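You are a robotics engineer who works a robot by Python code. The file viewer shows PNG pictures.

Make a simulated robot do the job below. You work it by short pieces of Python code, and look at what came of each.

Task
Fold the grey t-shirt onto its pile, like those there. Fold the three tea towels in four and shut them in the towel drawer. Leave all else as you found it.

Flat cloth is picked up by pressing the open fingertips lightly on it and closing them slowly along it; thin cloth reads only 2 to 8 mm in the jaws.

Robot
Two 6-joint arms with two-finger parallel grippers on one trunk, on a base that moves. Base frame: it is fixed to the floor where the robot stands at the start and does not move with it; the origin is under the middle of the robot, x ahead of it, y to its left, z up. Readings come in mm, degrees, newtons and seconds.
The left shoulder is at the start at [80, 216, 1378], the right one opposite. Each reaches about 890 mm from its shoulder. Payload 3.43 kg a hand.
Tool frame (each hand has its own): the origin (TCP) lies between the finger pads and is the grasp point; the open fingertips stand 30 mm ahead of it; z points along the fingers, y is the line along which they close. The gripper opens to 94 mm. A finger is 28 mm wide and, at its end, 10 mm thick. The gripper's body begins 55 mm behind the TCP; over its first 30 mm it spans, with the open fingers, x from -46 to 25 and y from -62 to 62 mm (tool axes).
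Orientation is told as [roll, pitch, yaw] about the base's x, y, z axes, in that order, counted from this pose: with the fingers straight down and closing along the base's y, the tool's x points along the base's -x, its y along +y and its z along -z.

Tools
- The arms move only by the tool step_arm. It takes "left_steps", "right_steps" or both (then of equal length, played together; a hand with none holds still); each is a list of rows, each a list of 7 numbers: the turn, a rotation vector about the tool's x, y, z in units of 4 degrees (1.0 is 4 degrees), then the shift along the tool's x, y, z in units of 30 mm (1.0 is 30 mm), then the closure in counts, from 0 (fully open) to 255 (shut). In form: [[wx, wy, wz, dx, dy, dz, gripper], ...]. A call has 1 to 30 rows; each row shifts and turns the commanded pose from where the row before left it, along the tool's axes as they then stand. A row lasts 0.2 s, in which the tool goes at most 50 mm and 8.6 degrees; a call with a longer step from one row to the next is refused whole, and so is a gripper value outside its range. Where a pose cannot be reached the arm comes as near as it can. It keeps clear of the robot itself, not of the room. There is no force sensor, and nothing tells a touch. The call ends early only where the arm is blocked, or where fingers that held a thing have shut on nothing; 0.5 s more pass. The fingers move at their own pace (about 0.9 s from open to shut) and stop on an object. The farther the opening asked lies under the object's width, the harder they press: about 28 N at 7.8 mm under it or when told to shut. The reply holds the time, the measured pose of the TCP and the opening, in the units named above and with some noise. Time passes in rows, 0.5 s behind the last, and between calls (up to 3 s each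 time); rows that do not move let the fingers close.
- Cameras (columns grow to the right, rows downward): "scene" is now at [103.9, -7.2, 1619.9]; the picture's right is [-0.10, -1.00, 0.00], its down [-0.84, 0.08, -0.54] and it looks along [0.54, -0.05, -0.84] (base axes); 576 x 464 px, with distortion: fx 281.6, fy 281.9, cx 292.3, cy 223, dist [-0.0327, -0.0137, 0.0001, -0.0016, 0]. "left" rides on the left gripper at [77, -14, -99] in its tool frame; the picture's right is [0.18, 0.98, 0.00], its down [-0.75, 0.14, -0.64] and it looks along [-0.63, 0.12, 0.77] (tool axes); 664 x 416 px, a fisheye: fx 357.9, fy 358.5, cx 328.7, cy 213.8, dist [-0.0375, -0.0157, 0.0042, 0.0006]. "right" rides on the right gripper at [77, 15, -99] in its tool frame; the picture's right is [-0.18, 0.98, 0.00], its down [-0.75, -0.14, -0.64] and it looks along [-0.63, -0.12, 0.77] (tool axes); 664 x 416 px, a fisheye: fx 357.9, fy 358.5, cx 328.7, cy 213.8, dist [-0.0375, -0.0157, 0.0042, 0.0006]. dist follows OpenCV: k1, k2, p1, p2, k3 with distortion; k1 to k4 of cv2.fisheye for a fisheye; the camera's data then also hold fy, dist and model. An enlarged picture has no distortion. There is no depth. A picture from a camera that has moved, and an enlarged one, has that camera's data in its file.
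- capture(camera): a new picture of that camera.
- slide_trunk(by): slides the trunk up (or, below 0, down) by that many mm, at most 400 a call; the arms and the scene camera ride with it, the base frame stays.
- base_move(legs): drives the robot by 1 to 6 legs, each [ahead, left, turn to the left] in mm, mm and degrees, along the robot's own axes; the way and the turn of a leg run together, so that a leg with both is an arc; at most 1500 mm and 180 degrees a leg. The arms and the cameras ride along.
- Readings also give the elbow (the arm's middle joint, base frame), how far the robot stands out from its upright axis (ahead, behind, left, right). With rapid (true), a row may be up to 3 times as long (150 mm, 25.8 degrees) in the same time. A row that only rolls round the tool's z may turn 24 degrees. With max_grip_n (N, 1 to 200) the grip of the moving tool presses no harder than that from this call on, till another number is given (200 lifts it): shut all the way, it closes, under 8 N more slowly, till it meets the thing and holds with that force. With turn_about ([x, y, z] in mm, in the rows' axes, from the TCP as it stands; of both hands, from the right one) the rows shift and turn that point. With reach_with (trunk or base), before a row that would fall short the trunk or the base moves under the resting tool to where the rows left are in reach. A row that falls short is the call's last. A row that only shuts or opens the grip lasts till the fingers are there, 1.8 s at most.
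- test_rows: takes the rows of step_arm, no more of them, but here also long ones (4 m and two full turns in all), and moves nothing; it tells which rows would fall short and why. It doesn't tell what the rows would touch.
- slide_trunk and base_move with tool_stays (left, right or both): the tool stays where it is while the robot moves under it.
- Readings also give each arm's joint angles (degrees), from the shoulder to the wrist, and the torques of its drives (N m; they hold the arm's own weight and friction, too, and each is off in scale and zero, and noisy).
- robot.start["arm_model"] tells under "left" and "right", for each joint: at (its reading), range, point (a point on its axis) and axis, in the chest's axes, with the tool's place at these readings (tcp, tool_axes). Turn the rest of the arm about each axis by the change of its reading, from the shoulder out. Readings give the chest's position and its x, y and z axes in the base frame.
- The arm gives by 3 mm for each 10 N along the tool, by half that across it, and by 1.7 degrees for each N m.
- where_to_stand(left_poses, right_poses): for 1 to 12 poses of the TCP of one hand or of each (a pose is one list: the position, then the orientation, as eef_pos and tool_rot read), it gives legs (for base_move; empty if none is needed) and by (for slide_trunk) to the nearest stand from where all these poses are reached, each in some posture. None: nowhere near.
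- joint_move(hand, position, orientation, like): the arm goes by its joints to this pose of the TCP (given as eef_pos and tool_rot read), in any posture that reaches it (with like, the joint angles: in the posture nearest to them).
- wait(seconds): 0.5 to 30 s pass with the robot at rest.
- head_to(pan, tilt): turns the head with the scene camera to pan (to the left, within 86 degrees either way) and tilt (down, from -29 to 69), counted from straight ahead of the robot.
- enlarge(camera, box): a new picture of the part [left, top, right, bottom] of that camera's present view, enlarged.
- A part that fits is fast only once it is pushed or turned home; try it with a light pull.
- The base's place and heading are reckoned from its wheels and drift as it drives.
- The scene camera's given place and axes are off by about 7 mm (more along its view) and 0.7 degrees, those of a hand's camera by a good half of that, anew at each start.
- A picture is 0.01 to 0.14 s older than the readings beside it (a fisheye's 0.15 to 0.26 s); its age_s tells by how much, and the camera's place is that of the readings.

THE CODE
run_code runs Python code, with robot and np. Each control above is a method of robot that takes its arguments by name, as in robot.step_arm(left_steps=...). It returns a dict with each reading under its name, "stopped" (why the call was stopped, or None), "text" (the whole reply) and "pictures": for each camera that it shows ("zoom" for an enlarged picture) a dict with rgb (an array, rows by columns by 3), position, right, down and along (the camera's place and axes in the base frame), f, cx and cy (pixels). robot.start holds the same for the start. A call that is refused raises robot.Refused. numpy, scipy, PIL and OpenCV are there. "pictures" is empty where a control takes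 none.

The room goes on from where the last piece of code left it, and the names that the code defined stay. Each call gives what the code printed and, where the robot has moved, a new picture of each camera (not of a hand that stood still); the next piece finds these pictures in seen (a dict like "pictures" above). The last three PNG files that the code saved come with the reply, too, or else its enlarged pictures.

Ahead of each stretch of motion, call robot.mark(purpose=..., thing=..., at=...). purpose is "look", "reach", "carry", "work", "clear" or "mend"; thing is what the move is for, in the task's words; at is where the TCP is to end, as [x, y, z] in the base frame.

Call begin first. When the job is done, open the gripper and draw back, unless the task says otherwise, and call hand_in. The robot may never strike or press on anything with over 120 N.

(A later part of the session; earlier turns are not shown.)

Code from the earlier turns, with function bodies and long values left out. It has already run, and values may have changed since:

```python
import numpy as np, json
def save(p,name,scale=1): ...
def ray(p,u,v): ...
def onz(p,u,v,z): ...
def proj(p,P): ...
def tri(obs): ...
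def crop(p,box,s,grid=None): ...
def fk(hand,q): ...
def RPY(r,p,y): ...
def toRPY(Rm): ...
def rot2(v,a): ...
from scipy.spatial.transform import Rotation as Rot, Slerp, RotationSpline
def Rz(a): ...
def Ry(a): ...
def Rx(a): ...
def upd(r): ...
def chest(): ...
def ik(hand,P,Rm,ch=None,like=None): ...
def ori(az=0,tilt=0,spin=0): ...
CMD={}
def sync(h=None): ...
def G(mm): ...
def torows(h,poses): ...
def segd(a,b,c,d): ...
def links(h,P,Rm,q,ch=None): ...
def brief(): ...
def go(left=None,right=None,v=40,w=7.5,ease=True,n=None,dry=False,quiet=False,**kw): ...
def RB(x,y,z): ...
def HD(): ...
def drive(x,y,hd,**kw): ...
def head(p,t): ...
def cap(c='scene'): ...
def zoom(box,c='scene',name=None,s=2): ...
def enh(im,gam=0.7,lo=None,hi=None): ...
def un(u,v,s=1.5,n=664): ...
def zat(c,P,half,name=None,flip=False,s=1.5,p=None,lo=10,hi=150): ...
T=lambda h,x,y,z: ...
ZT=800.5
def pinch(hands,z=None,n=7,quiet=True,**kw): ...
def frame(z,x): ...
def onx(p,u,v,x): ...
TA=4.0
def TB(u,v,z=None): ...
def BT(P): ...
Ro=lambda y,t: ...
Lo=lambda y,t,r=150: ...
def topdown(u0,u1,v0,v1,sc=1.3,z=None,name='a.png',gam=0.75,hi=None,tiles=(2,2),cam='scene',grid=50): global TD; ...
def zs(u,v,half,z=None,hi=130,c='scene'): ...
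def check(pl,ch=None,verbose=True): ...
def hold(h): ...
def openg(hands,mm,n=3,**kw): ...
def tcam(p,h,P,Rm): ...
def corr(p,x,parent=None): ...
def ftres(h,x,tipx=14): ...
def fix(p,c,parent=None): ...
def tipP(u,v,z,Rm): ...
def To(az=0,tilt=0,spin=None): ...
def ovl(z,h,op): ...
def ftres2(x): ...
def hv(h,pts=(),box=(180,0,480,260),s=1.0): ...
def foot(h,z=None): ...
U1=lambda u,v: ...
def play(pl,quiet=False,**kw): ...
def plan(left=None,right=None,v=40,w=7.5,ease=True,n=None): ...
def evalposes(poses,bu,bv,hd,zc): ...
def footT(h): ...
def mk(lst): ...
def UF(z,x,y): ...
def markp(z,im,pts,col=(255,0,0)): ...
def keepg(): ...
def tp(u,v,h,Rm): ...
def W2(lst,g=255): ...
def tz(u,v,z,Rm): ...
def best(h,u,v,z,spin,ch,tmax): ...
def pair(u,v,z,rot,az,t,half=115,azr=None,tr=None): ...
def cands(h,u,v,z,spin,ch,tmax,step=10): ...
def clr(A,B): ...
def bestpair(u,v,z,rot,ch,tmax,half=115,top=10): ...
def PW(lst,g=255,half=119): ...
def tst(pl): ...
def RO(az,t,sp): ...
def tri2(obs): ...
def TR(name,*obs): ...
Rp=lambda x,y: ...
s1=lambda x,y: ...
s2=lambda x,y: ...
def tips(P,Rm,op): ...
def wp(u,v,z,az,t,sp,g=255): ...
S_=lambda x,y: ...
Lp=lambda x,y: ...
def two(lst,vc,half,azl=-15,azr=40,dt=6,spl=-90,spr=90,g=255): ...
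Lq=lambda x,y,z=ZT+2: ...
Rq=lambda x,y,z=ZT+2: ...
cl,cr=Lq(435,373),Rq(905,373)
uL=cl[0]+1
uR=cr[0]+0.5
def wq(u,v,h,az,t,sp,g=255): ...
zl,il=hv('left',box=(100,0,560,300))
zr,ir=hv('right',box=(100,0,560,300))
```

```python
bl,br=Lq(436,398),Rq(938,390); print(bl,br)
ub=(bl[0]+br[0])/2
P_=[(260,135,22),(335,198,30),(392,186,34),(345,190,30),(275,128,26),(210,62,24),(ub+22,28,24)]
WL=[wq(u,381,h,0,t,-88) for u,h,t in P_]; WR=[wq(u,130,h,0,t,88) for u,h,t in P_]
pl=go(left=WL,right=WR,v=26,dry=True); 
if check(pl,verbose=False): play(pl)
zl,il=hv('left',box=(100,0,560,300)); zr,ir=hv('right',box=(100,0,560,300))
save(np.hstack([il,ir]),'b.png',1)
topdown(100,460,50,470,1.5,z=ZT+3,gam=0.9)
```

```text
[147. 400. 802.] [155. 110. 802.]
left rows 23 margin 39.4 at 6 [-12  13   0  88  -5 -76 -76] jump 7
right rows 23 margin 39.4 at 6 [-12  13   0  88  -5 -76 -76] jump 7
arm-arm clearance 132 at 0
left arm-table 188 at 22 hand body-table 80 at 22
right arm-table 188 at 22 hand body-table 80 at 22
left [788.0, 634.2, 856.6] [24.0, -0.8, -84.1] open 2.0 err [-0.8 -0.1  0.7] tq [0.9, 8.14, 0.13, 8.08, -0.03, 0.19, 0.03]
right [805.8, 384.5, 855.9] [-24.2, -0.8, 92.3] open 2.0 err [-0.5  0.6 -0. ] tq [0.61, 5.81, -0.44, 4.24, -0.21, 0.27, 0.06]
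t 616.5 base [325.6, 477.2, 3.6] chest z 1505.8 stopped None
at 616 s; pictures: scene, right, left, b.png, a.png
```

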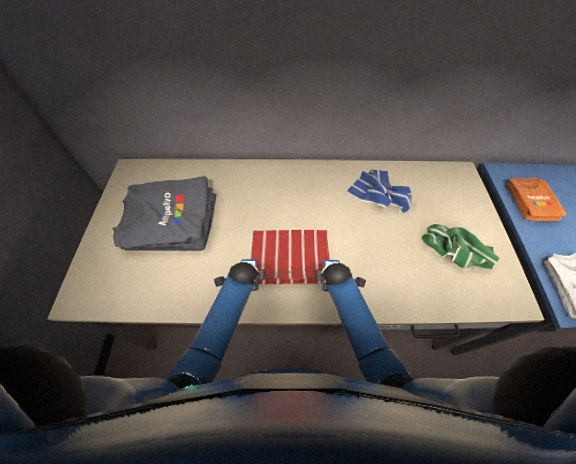

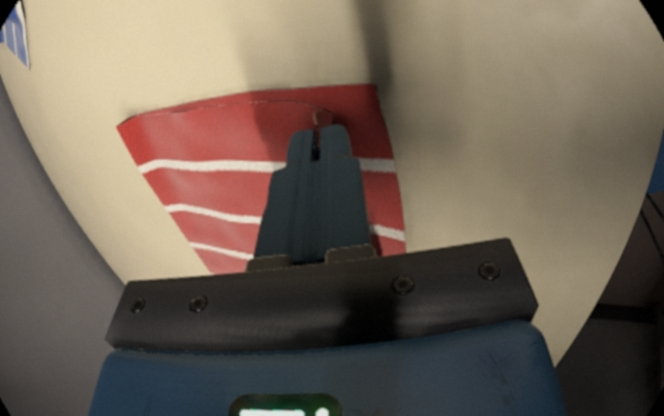

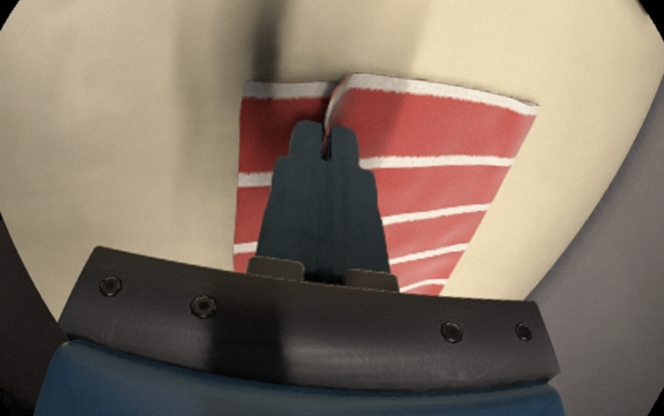

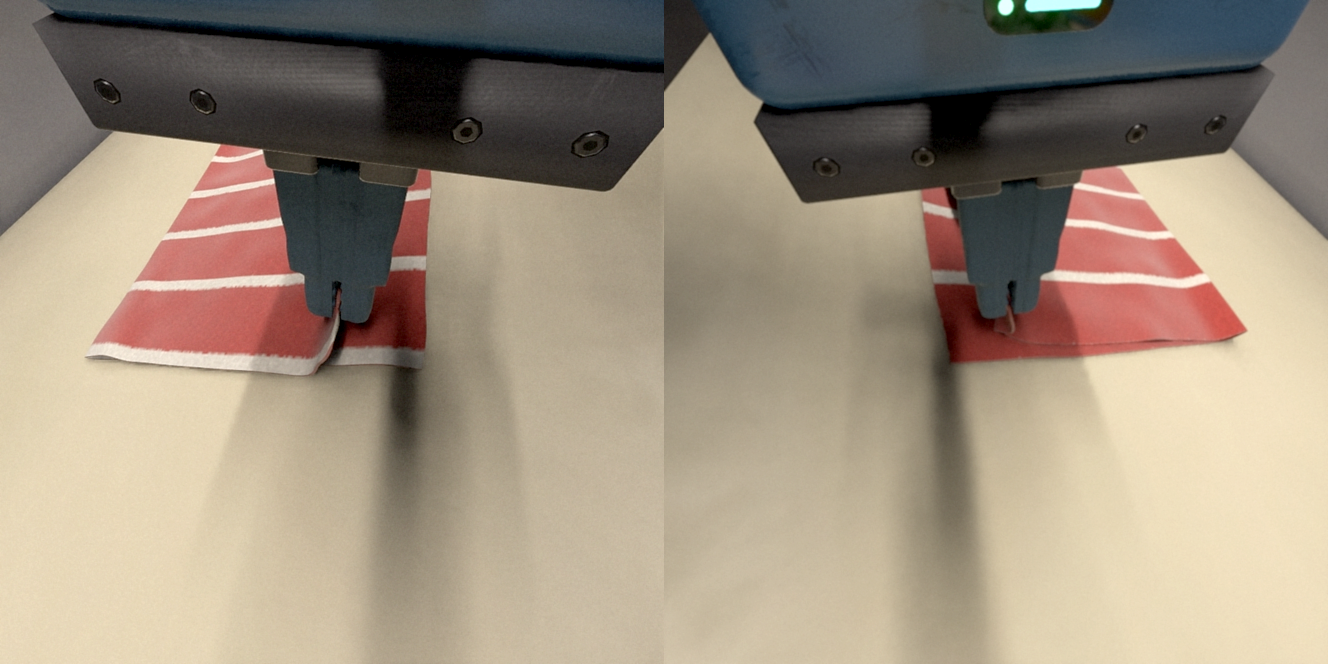

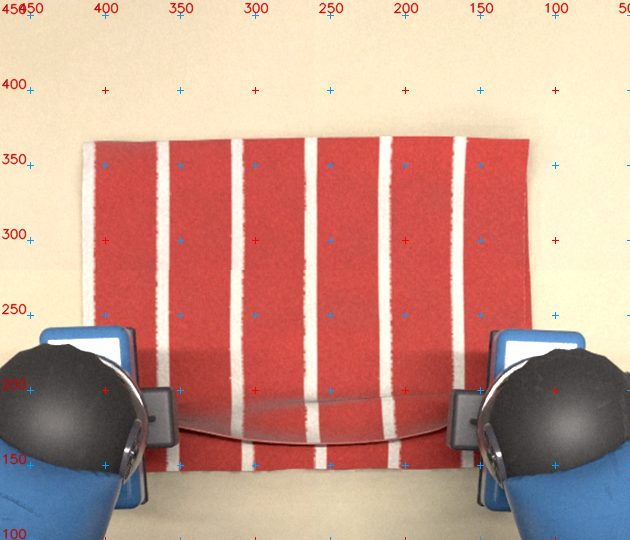

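```python
robot.mark(purpose='work',thing='red tea towel: lay the edge down',at=[float(x) for x in TB(156,377,840)])
go(left=[wq(154,377,11,0,24,-89)],right=[wq(160,125,11,0,24,89)],v=12,quiet=True)
robot.mark(purpose='clear',thing='red tea towel, folded in half',at=[float(x) for x in TB(130,380,930)])
go(left=[wq(154,377,12,0,24,-89,G(10)),wq(153,377,15,0,24,-89,G(20)),wq(142,378,32,0,24,-89,G(26)),wq(130,385,90,0,24,-85,G(34))],right=[wq(160,125,12,0,24,89,G(10)),wq(159,125,15,0,24,89,G(20)),wq(148,124,32,0,24,89,G(26)),wq(140,105,90,0,24,85,G(34))],v=14,quiet=True); brief()
zl,il=hv('left',box=(100,0,560,300)); zr,ir=hv('right',box=(100,0,560,300))
save(np.hstack([il,ir]),'b.png',1)
topdown(100,460,50,470,1.5,z=ZT+3,gam=0.9)
```

```text
left [744.5, 635.6, 918.0] [23.9, -2.0, -81.7] open 32.2 err [-1.2  0.3  0.1] tq [1.12, 5.26, 0.19, 8.42, -0.08, 0.29, 0.05]
right [774.4, 357.1, 918.3] [-23.9, -2.1, 89.7] open 32.2 err [-0.8  0.4  0.4] tq [0.37, 3.94, -0.31, 4.46, -0.2, 0.37, 0.05]
t 619.5 base [325.6, 477.2, 3.6] chest z 1505.8 stopped None
at 620 s; pictures: scene, right, left, b.png, a.png
```

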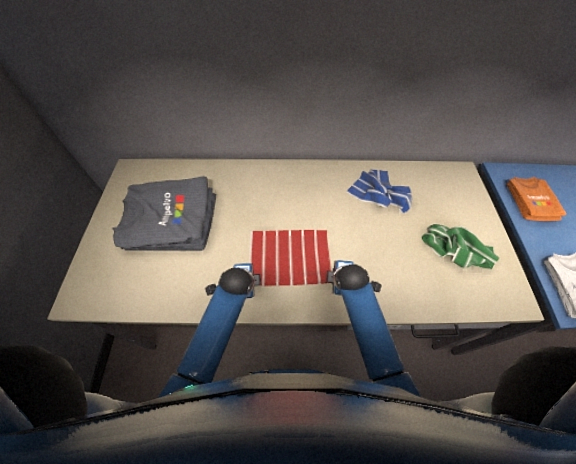

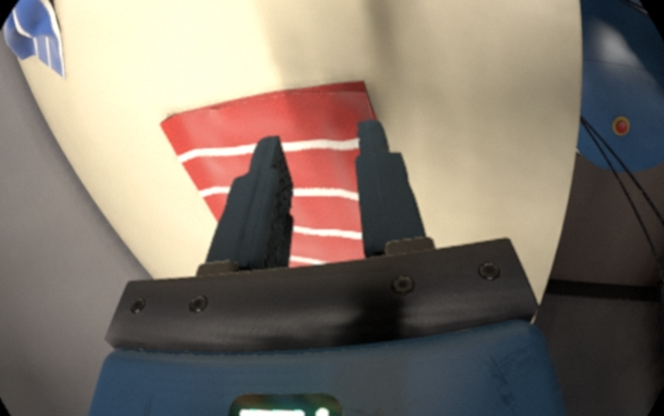

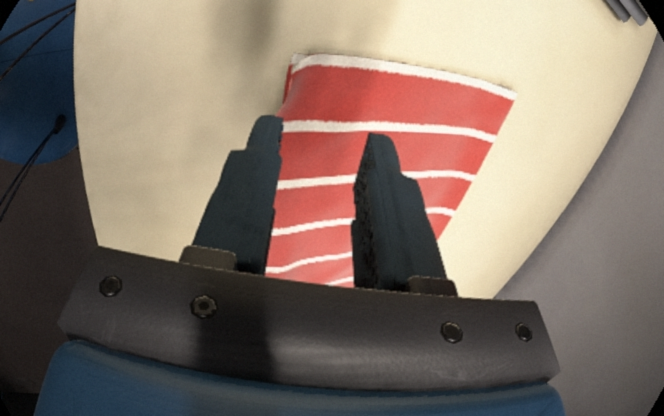

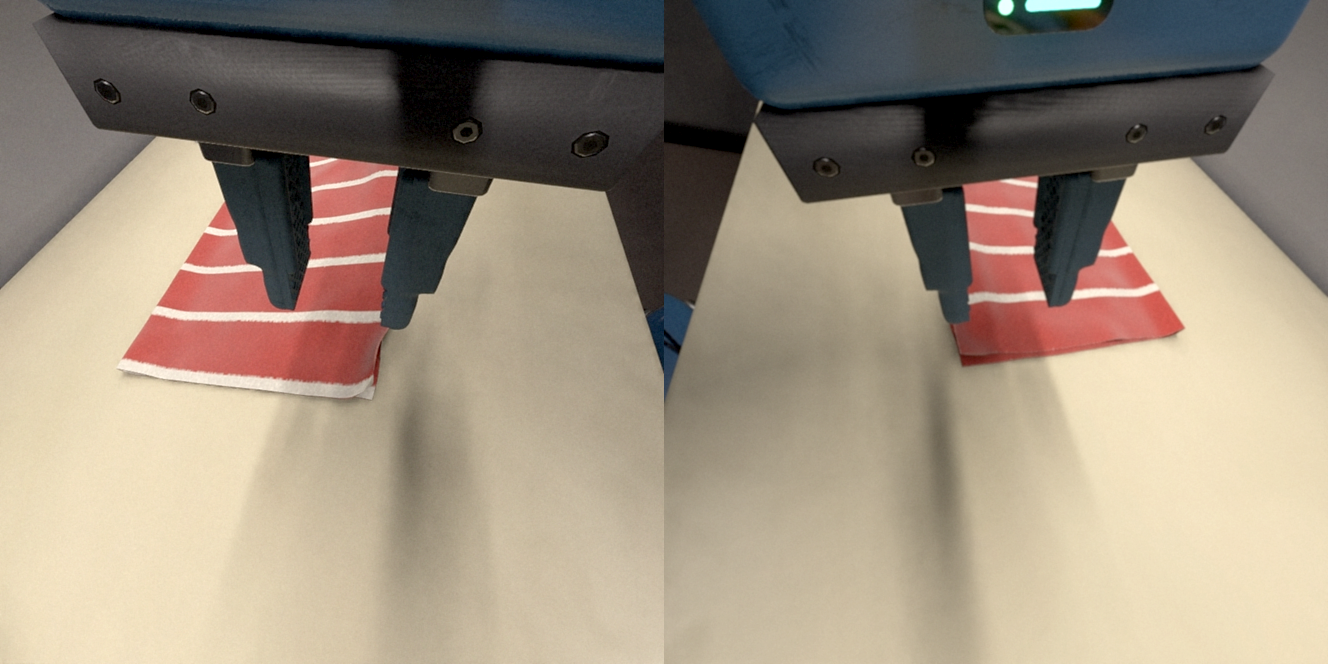

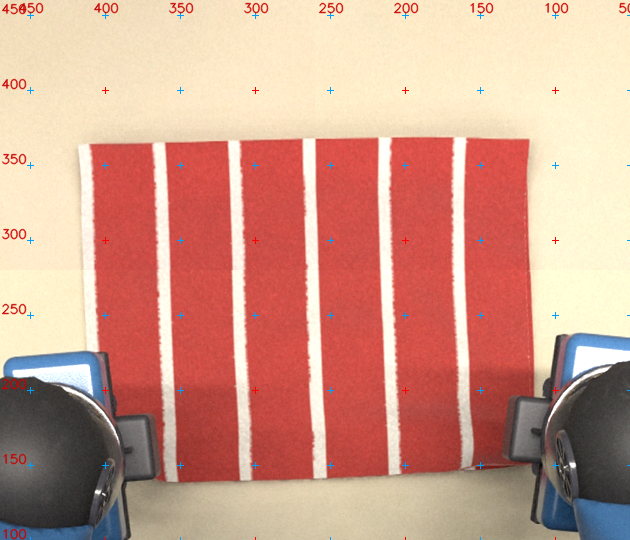

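```python
robot.mark(purpose='reach',thing='blue tea towel: two neighbouring corners',at=[float(x) for x in TB(450,-205,835)])
def RW(x,y,z,az,t,sp,g): Rm=RO(az,t,sp); return (RB(x,y,z),Rm,g)
go(left=[RW(520,140,1060,0,35,-55,G(40)),RW(600,120,1235,-10,52,-20,G(44))],right=[RW(520,-190,1060,0,35,50,G(40)),RW(600,-240,1235,0,52,10,G(44))],v=46,w=8)
B=TB(-235,-125,0); drive(B[0],B[1],TA)
upd(robot.slide_trunk(by=-265)); sync(); brief()
zB,iB=zs(560,-130,55,z=815,hi=230); save(iB,'a.png',1.6)
```

```text
left rows 12 margin 25.0 at 11 [-11  13   0 122   0 -83 -10] jump 7
right rows 12 margin 22.9 at 11 [  4  12   0 124   3 -84 -13] jump 6
arm-arm clearance 171 at 0
left arm-table 261 at 0 hand body-table 152 at 0
right arm-table 261 at 0 hand body-table 152 at 0
left [914.1, 631.3, 1235.8] [12.7, -51.0, -22.8] open 44.2 err [-0.8 -0.6  0.8] tq [1.22, 11.74, 0.28, 7.78, 0.1, 0.86, 0.03]
right [936.0, 272.7, 1235.6] [-12.3, -51.1, 19.3] open 44.2 err [-1.5  0.1  0.6] tq [1.28, 9.32, -0.79, 3.96, 0.02, 0.69, 0.0]
t 622.4 base [325.6, 477.2, 3.6] chest z 1505.8 stopped None
left [1020.0, 243.2, 1235.3] [12.6, -51.0, -22.4] open 44.2 err [0. 0. 0.] tq [0.93, 11.97, 0.01, 7.71, 0.17, 0.83, 0.02]
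right [1044.5, -115.4, 1236.4] [-12.7, -51.1, 20.0] open 44.2 err [0. 0. 0.] tq [1.11, 9.05, -0.47, 4.12, -0.07, 0.64, 0.13]
t 625.2 base [431.1, 80.5, 4.3] chest z 1505.8 stopped None
left [1020.4, 239.8, 971.4] [12.8, -51.0, -22.6] open 44.2 err [0. 0. 0.] tq [0.73, 11.87, -0.04, 7.55, 0.04, 0.85, 0.07]
right [1044.8, -118.9, 971.1] [-12.5, -51.1, 19.8] open 44.2 err [0. 0. 0.] tq [0.96, 8.98, -0.62, 4.39, -0.07, 0.72, 0.03]
t 629.0 base [431.2, 80.2, 4.3] chest z 1241.5 stopped None
at 629 s; pictures: scene, right, left, a.png
```

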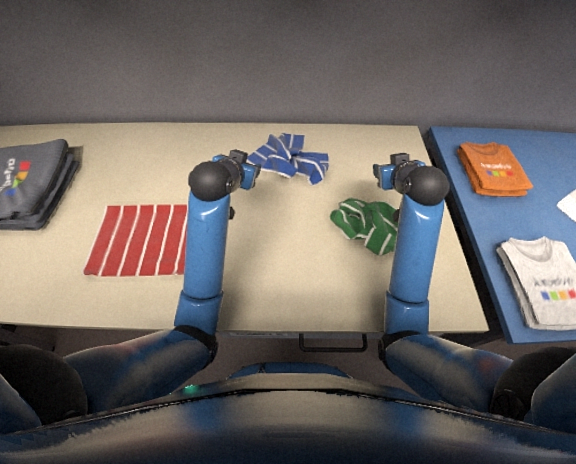

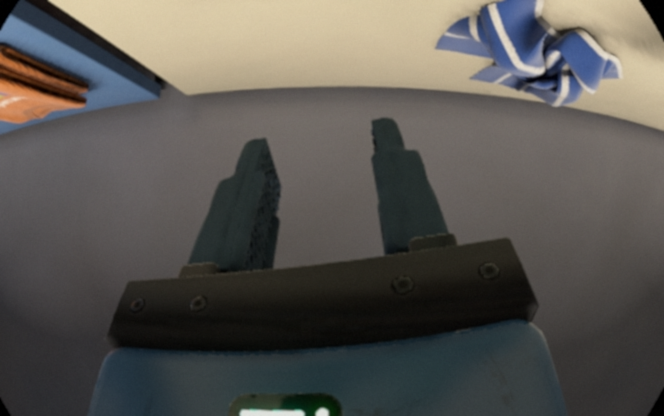

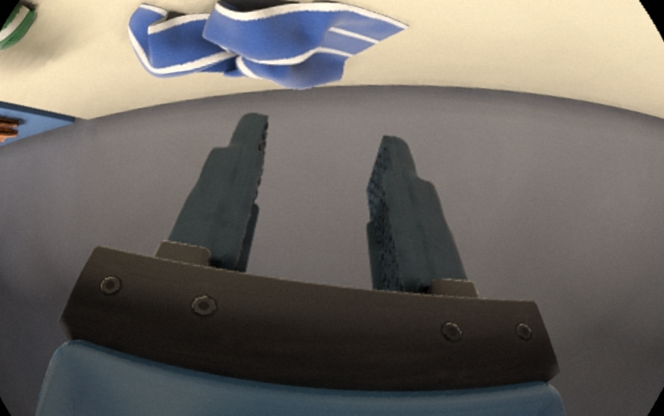

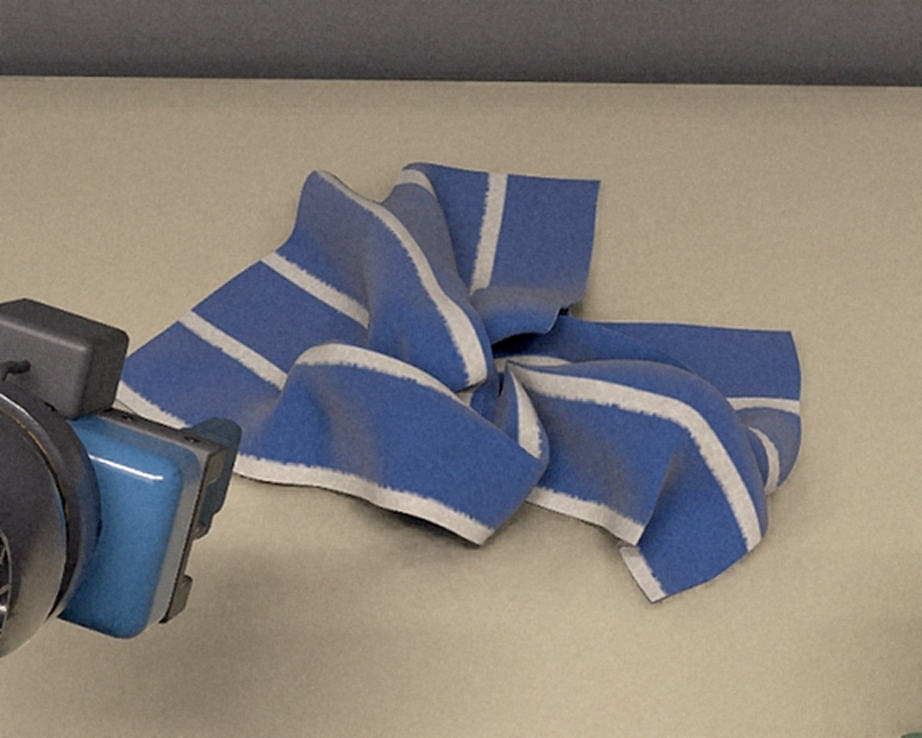

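```python
zl,il=hv('left',box=(110,0,260,100)); zr,ir=hv('right',box=(420,0,570,110))
save(np.hstack([il,ir]),'b.png',1)
```

```text
at 629 s; pictures: b.png
```

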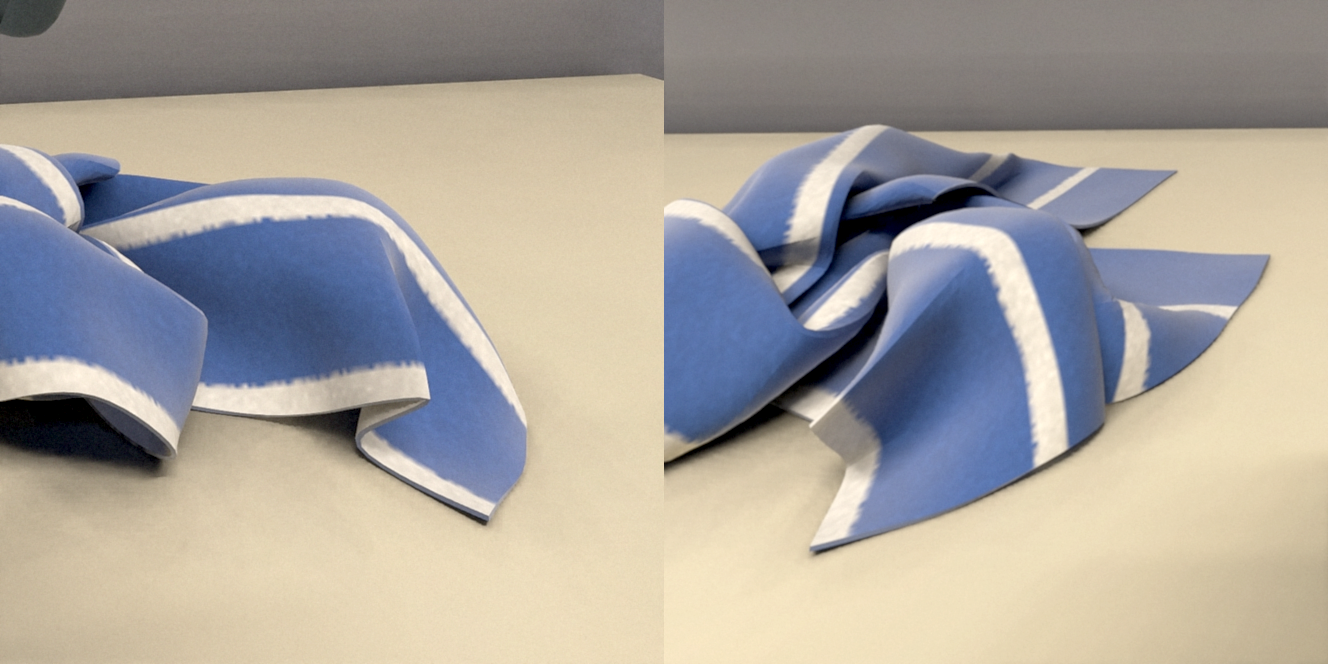

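```python
Lp=lambda x,y:(zl,*UF(zl,x,y)); Rp=lambda x,y:(zr,*UF(zr,x-664,y)); S_=lambda x,y:(zB,x/1.6,y/1.6)
TR('B2 hands',Lp(487,519),Rp(810,549)); TR('B2',Lp(487,519),Rp(810,549),S_(652,602))
TR('B2 #1',Lp(527,420),Rp(1050,458),S_(756,545))
TR('pleat',Lp(430,399),Rp(811,424),S_(641,543))
TR('B2 long',Lp(357,445),S_(618,549))
TR('B4',Rp(1270,255),S_(791,331)); TR('B4 #5',Rp(1236,311),S_(800,406)); TR('B4 #4',Rp(1130,397),S_(772,490))
print('R on table',Rq(1270,255,ZT+3),Rq(1236,311,ZT+3),Rq(1110,249,ZT+3),Rq(810,549,ZT+3),'L',Lq(487,519,ZT+3))
```

```text
B2 hands [ 453. -204.  801.] [0.2 0.2]
B2 [ 453. -204.  801.] [0.7 0.8 1.2]
B2 #1 [ 481. -244.  801.] [0.6 0.8 1. ]
pleat [ 461. -197.  824.] [0.7 0.5 0.2]
B2 long [ 477. -190.  803.] [0.1 0.1]
B4 [ 603. -265.  798.] [0.4 0.4]
B4 #5 [ 560. -266.  798.] [0.9 0.9]
B4 #4 [ 513. -252.  798.] [0. 0.]
R on table [ 592. -269.  804.] [ 551. -270.  804.] [ 598. -202.  804.] [ 450. -207.  804.] L [ 449. -201.  804.]
at 629 s; pictures: none, as the robot has not moved
```

```python
def dirv(hd): return np.array([np.cos(np.radians(hd)),np.sin(np.radians(hd))])
def roll(Rm,hd,deg):
    """lower the finger on the side opposite to heading hd"""
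    ax=Rz(TA+hd)@np.array([0,-1.,0]); return Rot.from_rotvec(ax*np.radians(deg)).as_matrix()@Rm
a=roll(To(-55,20,-55),35,1.5)
g=np.array([451,-204.])+11*dirv(-55)+7*dirv(35)
PD=tipP(g[0],g[1],ZT-0.8,a); print(g,ik('left',PD,a),[ (BT(x)).round(1) for x in tips(PD,a,38)])
WL=[(PD+np.array([-25,25,85]),To(-45,28,-45),G(38)),(PD+np.array([-8,-3,42]),a,G(38))]
WR=[wp(400,-385,950,8,45,6,G(44)),wp(420,-385,950,8,38,6,G(44))]
go(left=WL,right=WR,v=40)
zl,il=hv('left',tips(PD,a,38),box=(150,0,510,280)); save(il,'b.png',1.2)
```

```text
[ 463.04340511 -208.99563743] (array([-21.74588971,  49.40206629,   0.        ,  45.64428082,
         9.94523695, -77.6016959 , -34.48281176]), np.float64(14.169942297271632)) [array([ 478.6, -198.1,  800.2]), array([ 493.5, -219.8,  809.8]), array([ 447.5, -219.9,  799.2]), array([ 462.4, -241.6,  808.8])]
left rows 14 margin 23.2 at 8 [-19  35   0  87  10 -92 -20] jump 8
right rows 14 margin 15.7 at 13 [  6  25   0 111   8 -99  -7] jump 3
arm-arm clearance 93 at 12
left arm-table 50 at 0 hand body-table 116 at 13
right arm-table 48 at 3 hand body-table 146 at 0
left [1124.1, 61.6, 873.4] [1.2, -20.0, -51.3] open 38.1 err [-0.5  0.6 -1.3] tq [1.04, 21.4, 0.07, 8.93, 0.25, 0.15, 0.13]
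right [1083.1, -115.1, 973.5] [1.3, -38.1, 9.6] open 44.2 err [ 0.3  0.5 -0.1] tq [0.84, 11.66, -0.45, 4.01, 0.01, 0.56, 0.03]
t 632.2 base [431.2, 80.2, 4.3] chest z 1241.4 stopped None
at 632 s; pictures: scene, right, left, b.png
```

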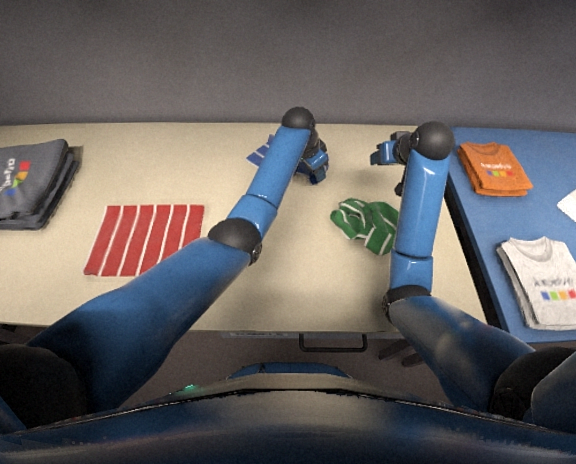

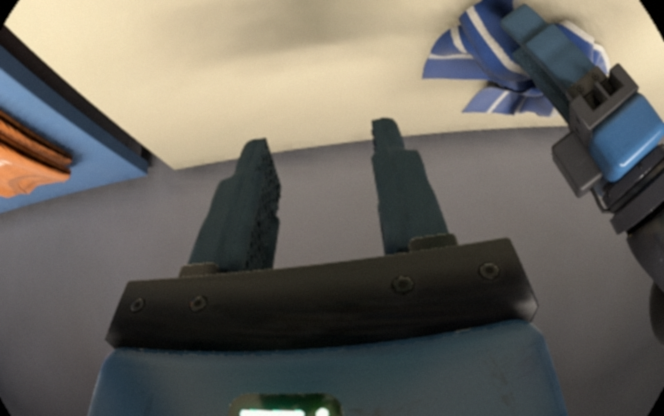

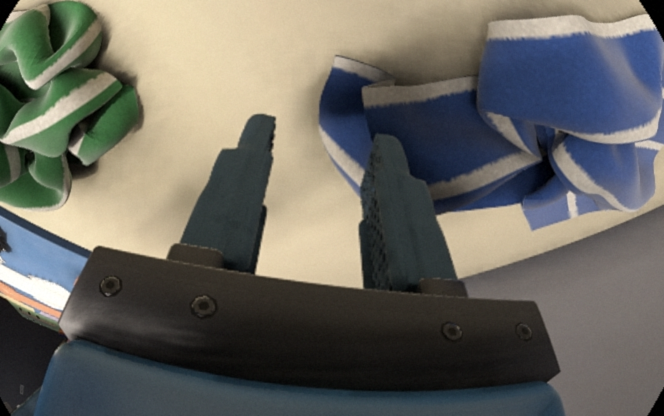

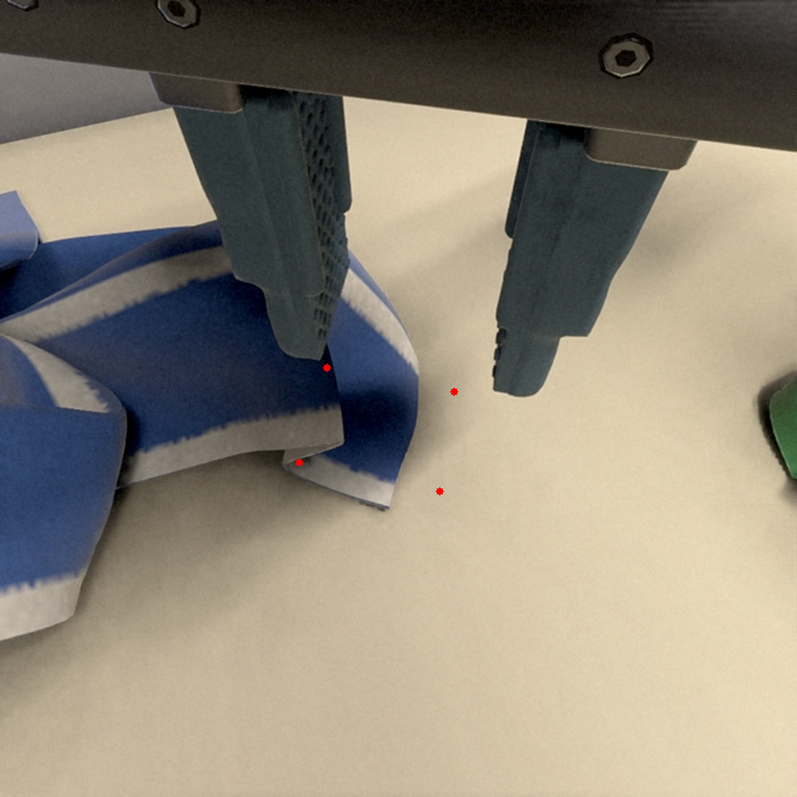

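```python
c0=np.array([451,-204.])+12*dirv(-55)
p1=c0-6*dirv(35); p2=c0-3*dirv(35); p3=c0+4*dirv(35)
go(left=[(tipP(*p1,ZT+22,a),a,G(34)),(tipP(*p2,ZT+8,a),a,G(34)),(tipP(*p3,ZT+4,a),a,G(34)),(tipP(*p3,ZT+0.4,a),a,G(34))],v=9,quiet=True); brief()
zl,il=hv('left',box=(220,20,440,200)); save(il,'b.png',1.2)
```

```text
left [1131.2, 61.3, 834.6] [1.7, -19.7, -51.4] open 35.0 err [ 0.3 -0.1  0.7] tq [0.82, 19.98, 0.18, 7.44, 0.07, 0.1, 0.1]
right [1082.4, -115.3, 973.9] [1.3, -38.2, 9.6] open 44.2 err [-0.4  0.3  0.3] tq [1.18, 11.94, -0.16, 3.56, 0.03, 0.54, 0.07]
t 633.9 base [431.2, 80.2, 4.3] chest z 1241.5 stopped None
at 634 s; pictures: scene, left, b.png
```

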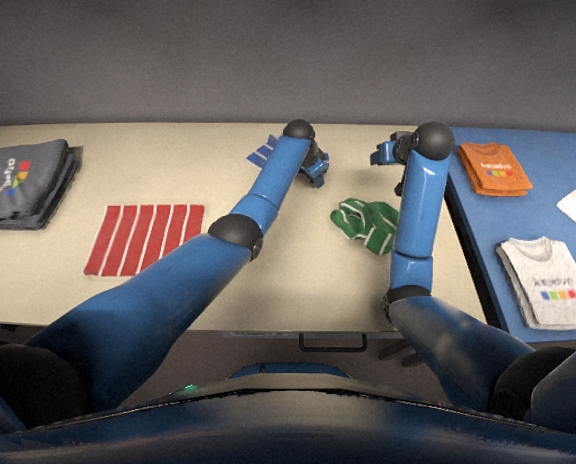

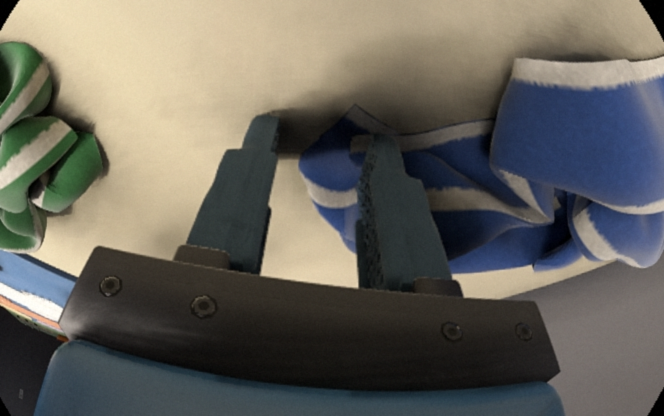

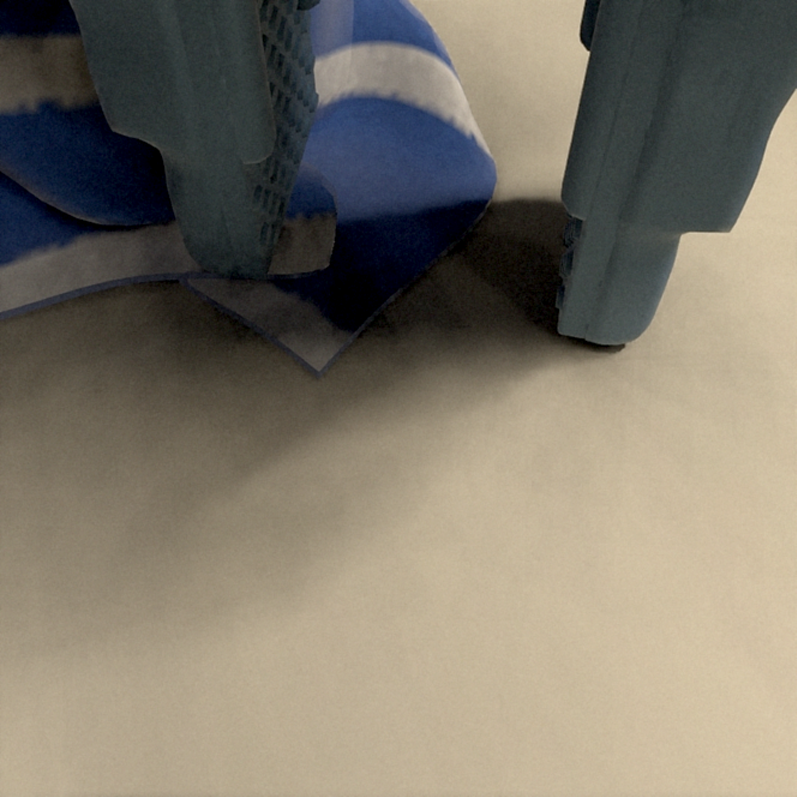

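```python
robot.mark(purpose='work',thing='blue tea towel: draw it nearer by a corner',at=[float(x) for x in TB(235,-150,870)])
pinch(['left'],n=5)
a2=To(-55,16,-55)
go(left=[(tipP(440,-208,ZT+22,a),a,255),(tipP(385,-195,ZT+45,a2),a2,255)],v=20,quiet=True); brief()
zl,il=hv('left',box=(150,0,510,280)); zr,ir=hv('right',box=(440,0,664,200)); save(np.hstack([il,ir]),'b.png',1)
```

```text
pinch [('left', 0.0, [1131.9, 61.4, 835.0])]
left [1055.7, 71.5, 876.8] [0.0, -16.1, -51.0] open 0.0 err [-0.2  0.2 -1.4] tq [1.06, 19.3, 0.14, 8.6, 0.24, 0.04, 0.1]
right [1083.0, -115.2, 973.5] [1.3, -38.2, 9.6] open 44.2 err [ 0.2  0.4 -0.1] tq [1.04, 11.51, -0.47, 3.75, -0.08, 0.52, 0.05]
t 637.9 base [431.2, 80.2, 4.3] chest z 1241.4 stopped None
at 638 s; pictures: scene, left, b.png
```

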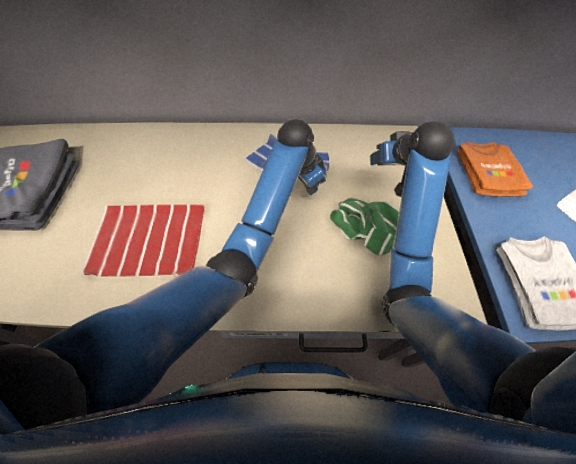

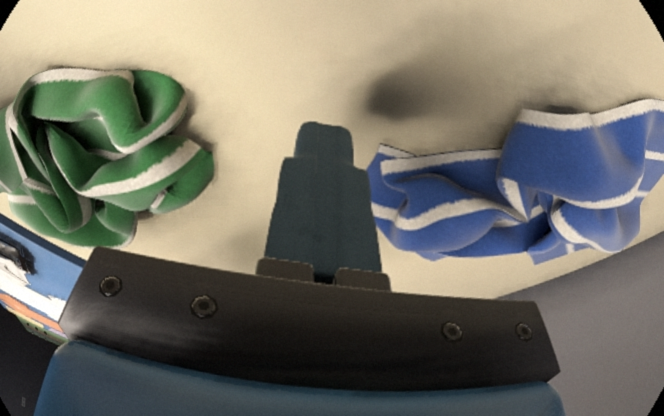

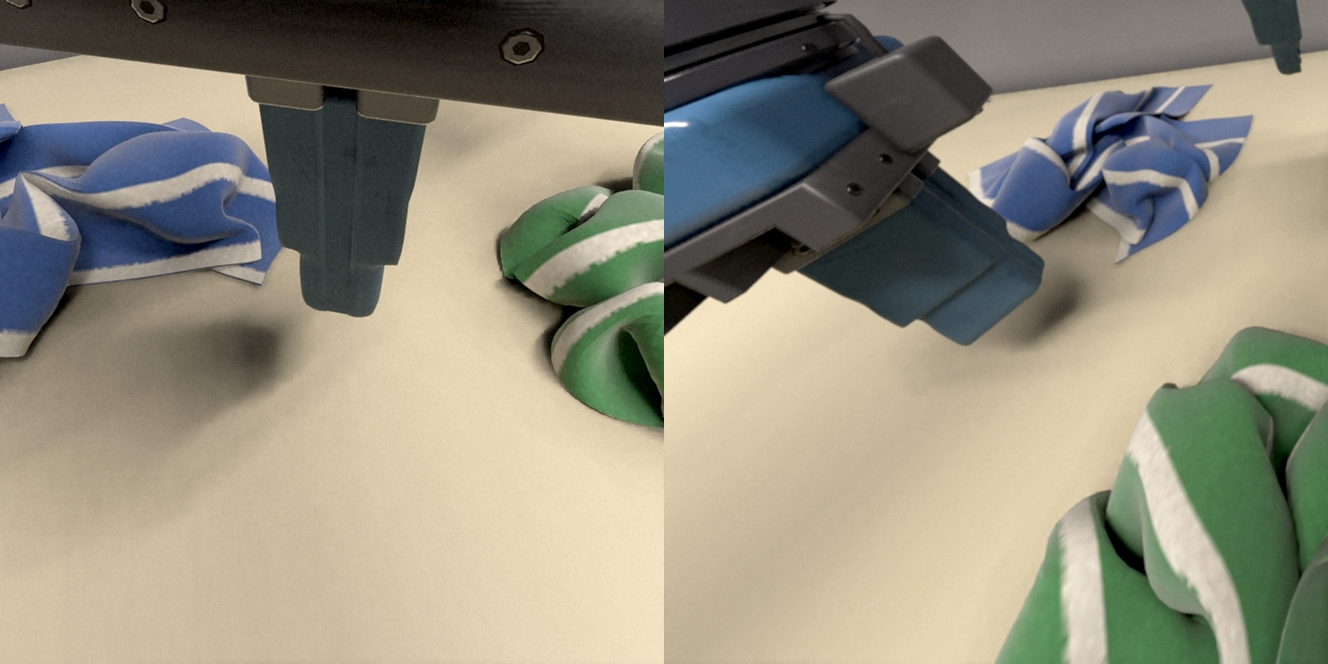

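```python
robot.mark(purpose='mend',thing='blue tea towel: take the left corner instead',at=[float(x) for x in TB(550,-10,835)])
for t in (22,26,30): a=To(-40,t,-40); print(t,ik('left',tipP(552,-12,ZT,a),a))
a=To(-40,26,-40)
go(left=[(tipP(420,-110,ZT+85,a2),To(-45,22,-48),G(30)),(tipP(545,-8,ZT+35,a),a,G(40))],v=40,quiet=True); brief()
zl,il=hv('left',box=(150,0,510,280)); save(il,'b.png',1.2)
```

```text
22 (array([ -3.17741584,  65.67392993,   0.        ,  12.47      ,
        14.96872744, -61.12357805, -42.43586116]), np.float64(-1.491309371122611))
26 (array([ -2.34504267,  57.37646305,   0.        ,  28.53768493,
        17.19171841, -65.8632112 , -42.26133503]), np.float64(3.342152391595107))
30 (array([ -1.50571583,  52.59905504,   0.        ,  36.8850498 ,
        19.97108641, -66.57366659, -43.0821207 ]), np.float64(7.700001187004204))
left [1198.8, 273.4, 867.2] [0.0, -25.6, -36.1] open 40.0 err [ 0.   0.  -1.4] tq [1.01, 22.31, 0.15, 8.63, 0.4, 0.26, 0.04]
right [1083.3, -115.1, 973.3] [1.3, -38.1, 9.6] open 44.2 err [ 0.5  0.5 -0.3] tq [1.12, 12.58, -0.54, 3.78, 0.01, 0.48, 0.01]
t 641.4 base [431.2, 80.2, 4.3] chest z 1241.4 stopped None
at 641 s; pictures: scene, left, b.png
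```

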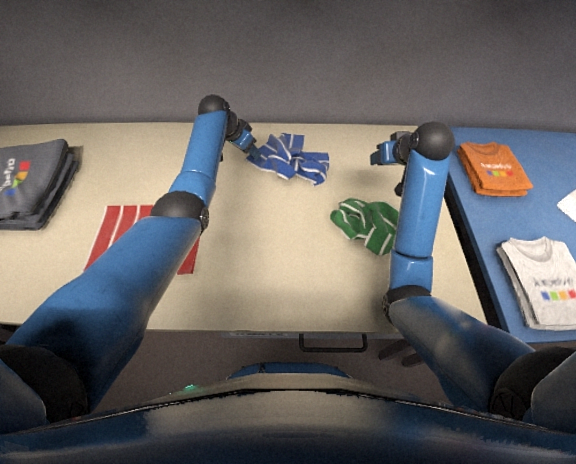

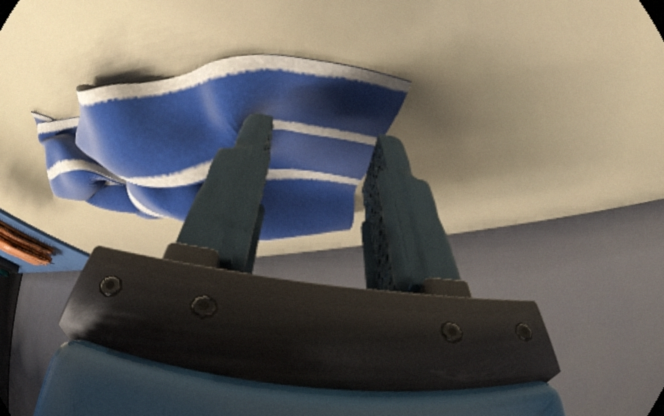

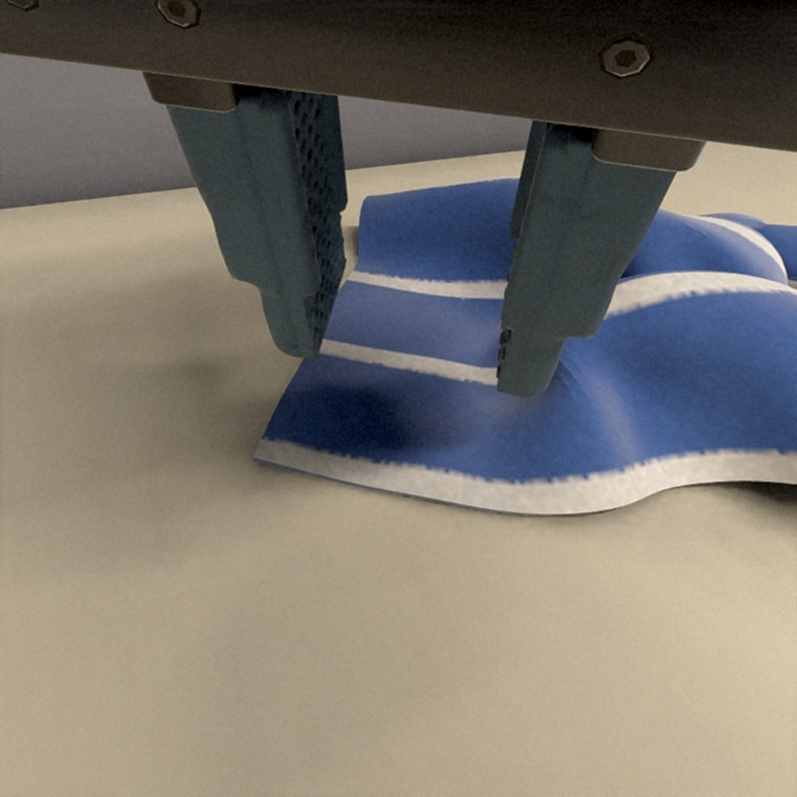

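```python
Lf=lambda x,y,s=1.0,z=ZT+2.5:BT(onz(zl,*UF(zl,x/s,y/s),z))[:2]
c0,c1,c2=Lf(255,459,1.2),Lf(315,345,1.2),Lf(480,508,1.2)
hdg=lambda d:np.degrees(np.arctan2(d[1],d[0]))
print(c0,c1,c2,hdg(c1-c0),hdg(c2-c0))
hs=hdg(c1-c0); a=To(hs,27,hs)
g=c0+12*dirv(hs)+27*dirv(hs-90); print(g,ik('left',tipP(*g,ZT,a),a)[1])
sync('left')
go(left=[(tipP(*g,ZT+12,a),a,G(42)),(tipP(*g,ZT-0.8,a),a,G(42))],v=12,quiet=True); brief()
zl,il0=hv('left',box=(220,20,440,200))
robot.mark(purpose='work',thing='blue tea towel: pinch the corner',at=[float(x) for x in CMD['left'][0]])
pinch(['left'],n=6)
zl,il=hv('left',box=(220,20,440,200)); save(np.hstack([il0,il]),'b.png',1)
```

```text
[564.99728831  20.02843205] [601.53837206 -11.35794698] [528.20306524 -21.7385926 ] -40.66040238626003 -131.37810072469023
[556.50780026  -8.27224979] 2.2777241009463864
left [1210.0, 274.3, 834.8] [-0.1, -27.6, -36.5] open 38.9 err [0.2 0.  2. ] tq [0.84, 21.22, 0.07, 7.47, 0.33, -0.18, 0.12]
right [1082.9, -115.3, 973.4] [1.3, -38.2, 9.6] open 44.2 err [ 0.1  0.3 -0.2] tq [1.28, 12.35, -0.51, 3.71, 0.01, 0.5, 0.06]
t 643.3 base [431.2, 80.2, 4.3] chest z 1241.4 stopped None
pinch [('left', 2.5, [1209.7, 274.1, 834.9])]
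at 647 s; pictures: scene, left, b.png
```

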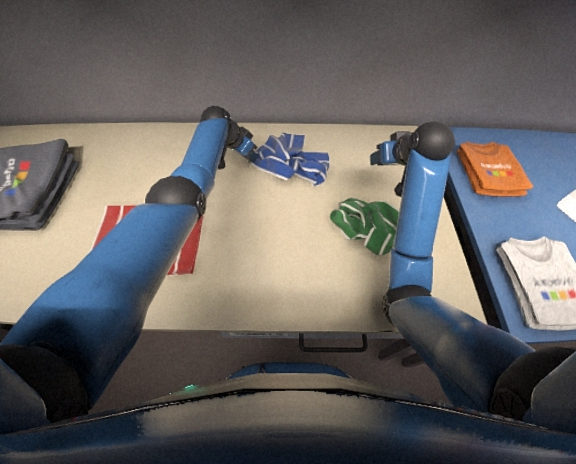

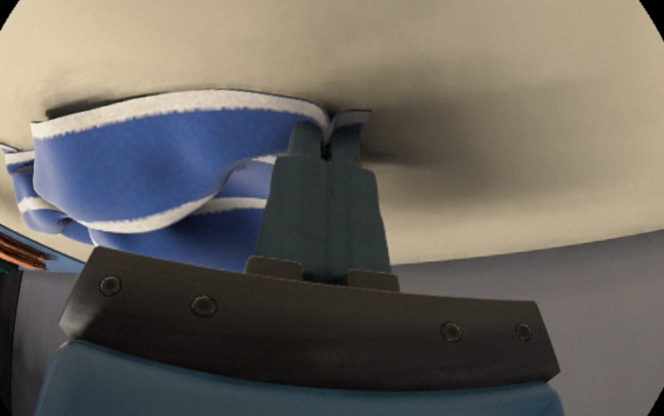

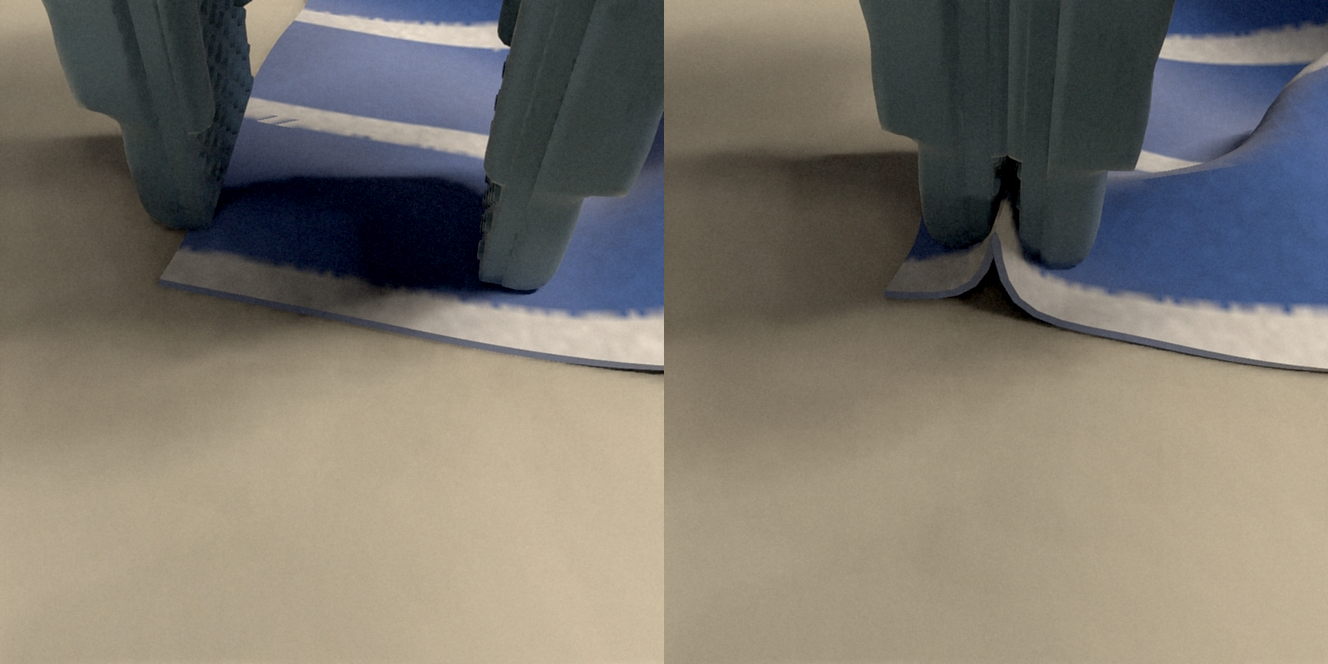

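```python
robot.mark(purpose='work',thing='blue tea towel: draw it nearer',at=[float(x) for x in TB(290,55,920)])
WL=[wp(530,5,ZT+35,-38,26,-38),wp(410,45,ZT+70,-30,26,-30),wp(280,55,ZT+85,-22,30,-22)]
pl=go(left=WL,v=28,dry=True)
if check(pl,verbose=False): play(pl)
topdown(150,720,-330,200,1.6,z=ZT+5,gam=0.9)
```

```text
left rows 32 margin 3.8 at 0 [ -2  57   0  30  18 -66 -44] jump 8
arm-arm clearance 309 at 7
left arm-table 49 at 26 hand body-table 65 at 0
left [916.1, 321.9, 910.2] [-0.3, -30.5, -17.9] open 2.5 err [-0.1 -0.1 -1.3] tq [0.49, 10.17, -0.04, 6.99, 0.27, 0.33, 0.11]
right [1083.2, -115.1, 973.3] [1.3, -38.1, 9.6] open 44.2 err [ 0.4  0.5 -0.3] tq [0.75, 12.23, -0.43, 3.9, 0.03, 0.52, 0.01]
t 654.2 base [431.2, 80.2, 4.3] chest z 1241.3 stopped None
at 654 s; pictures: scene, left, a.png
```

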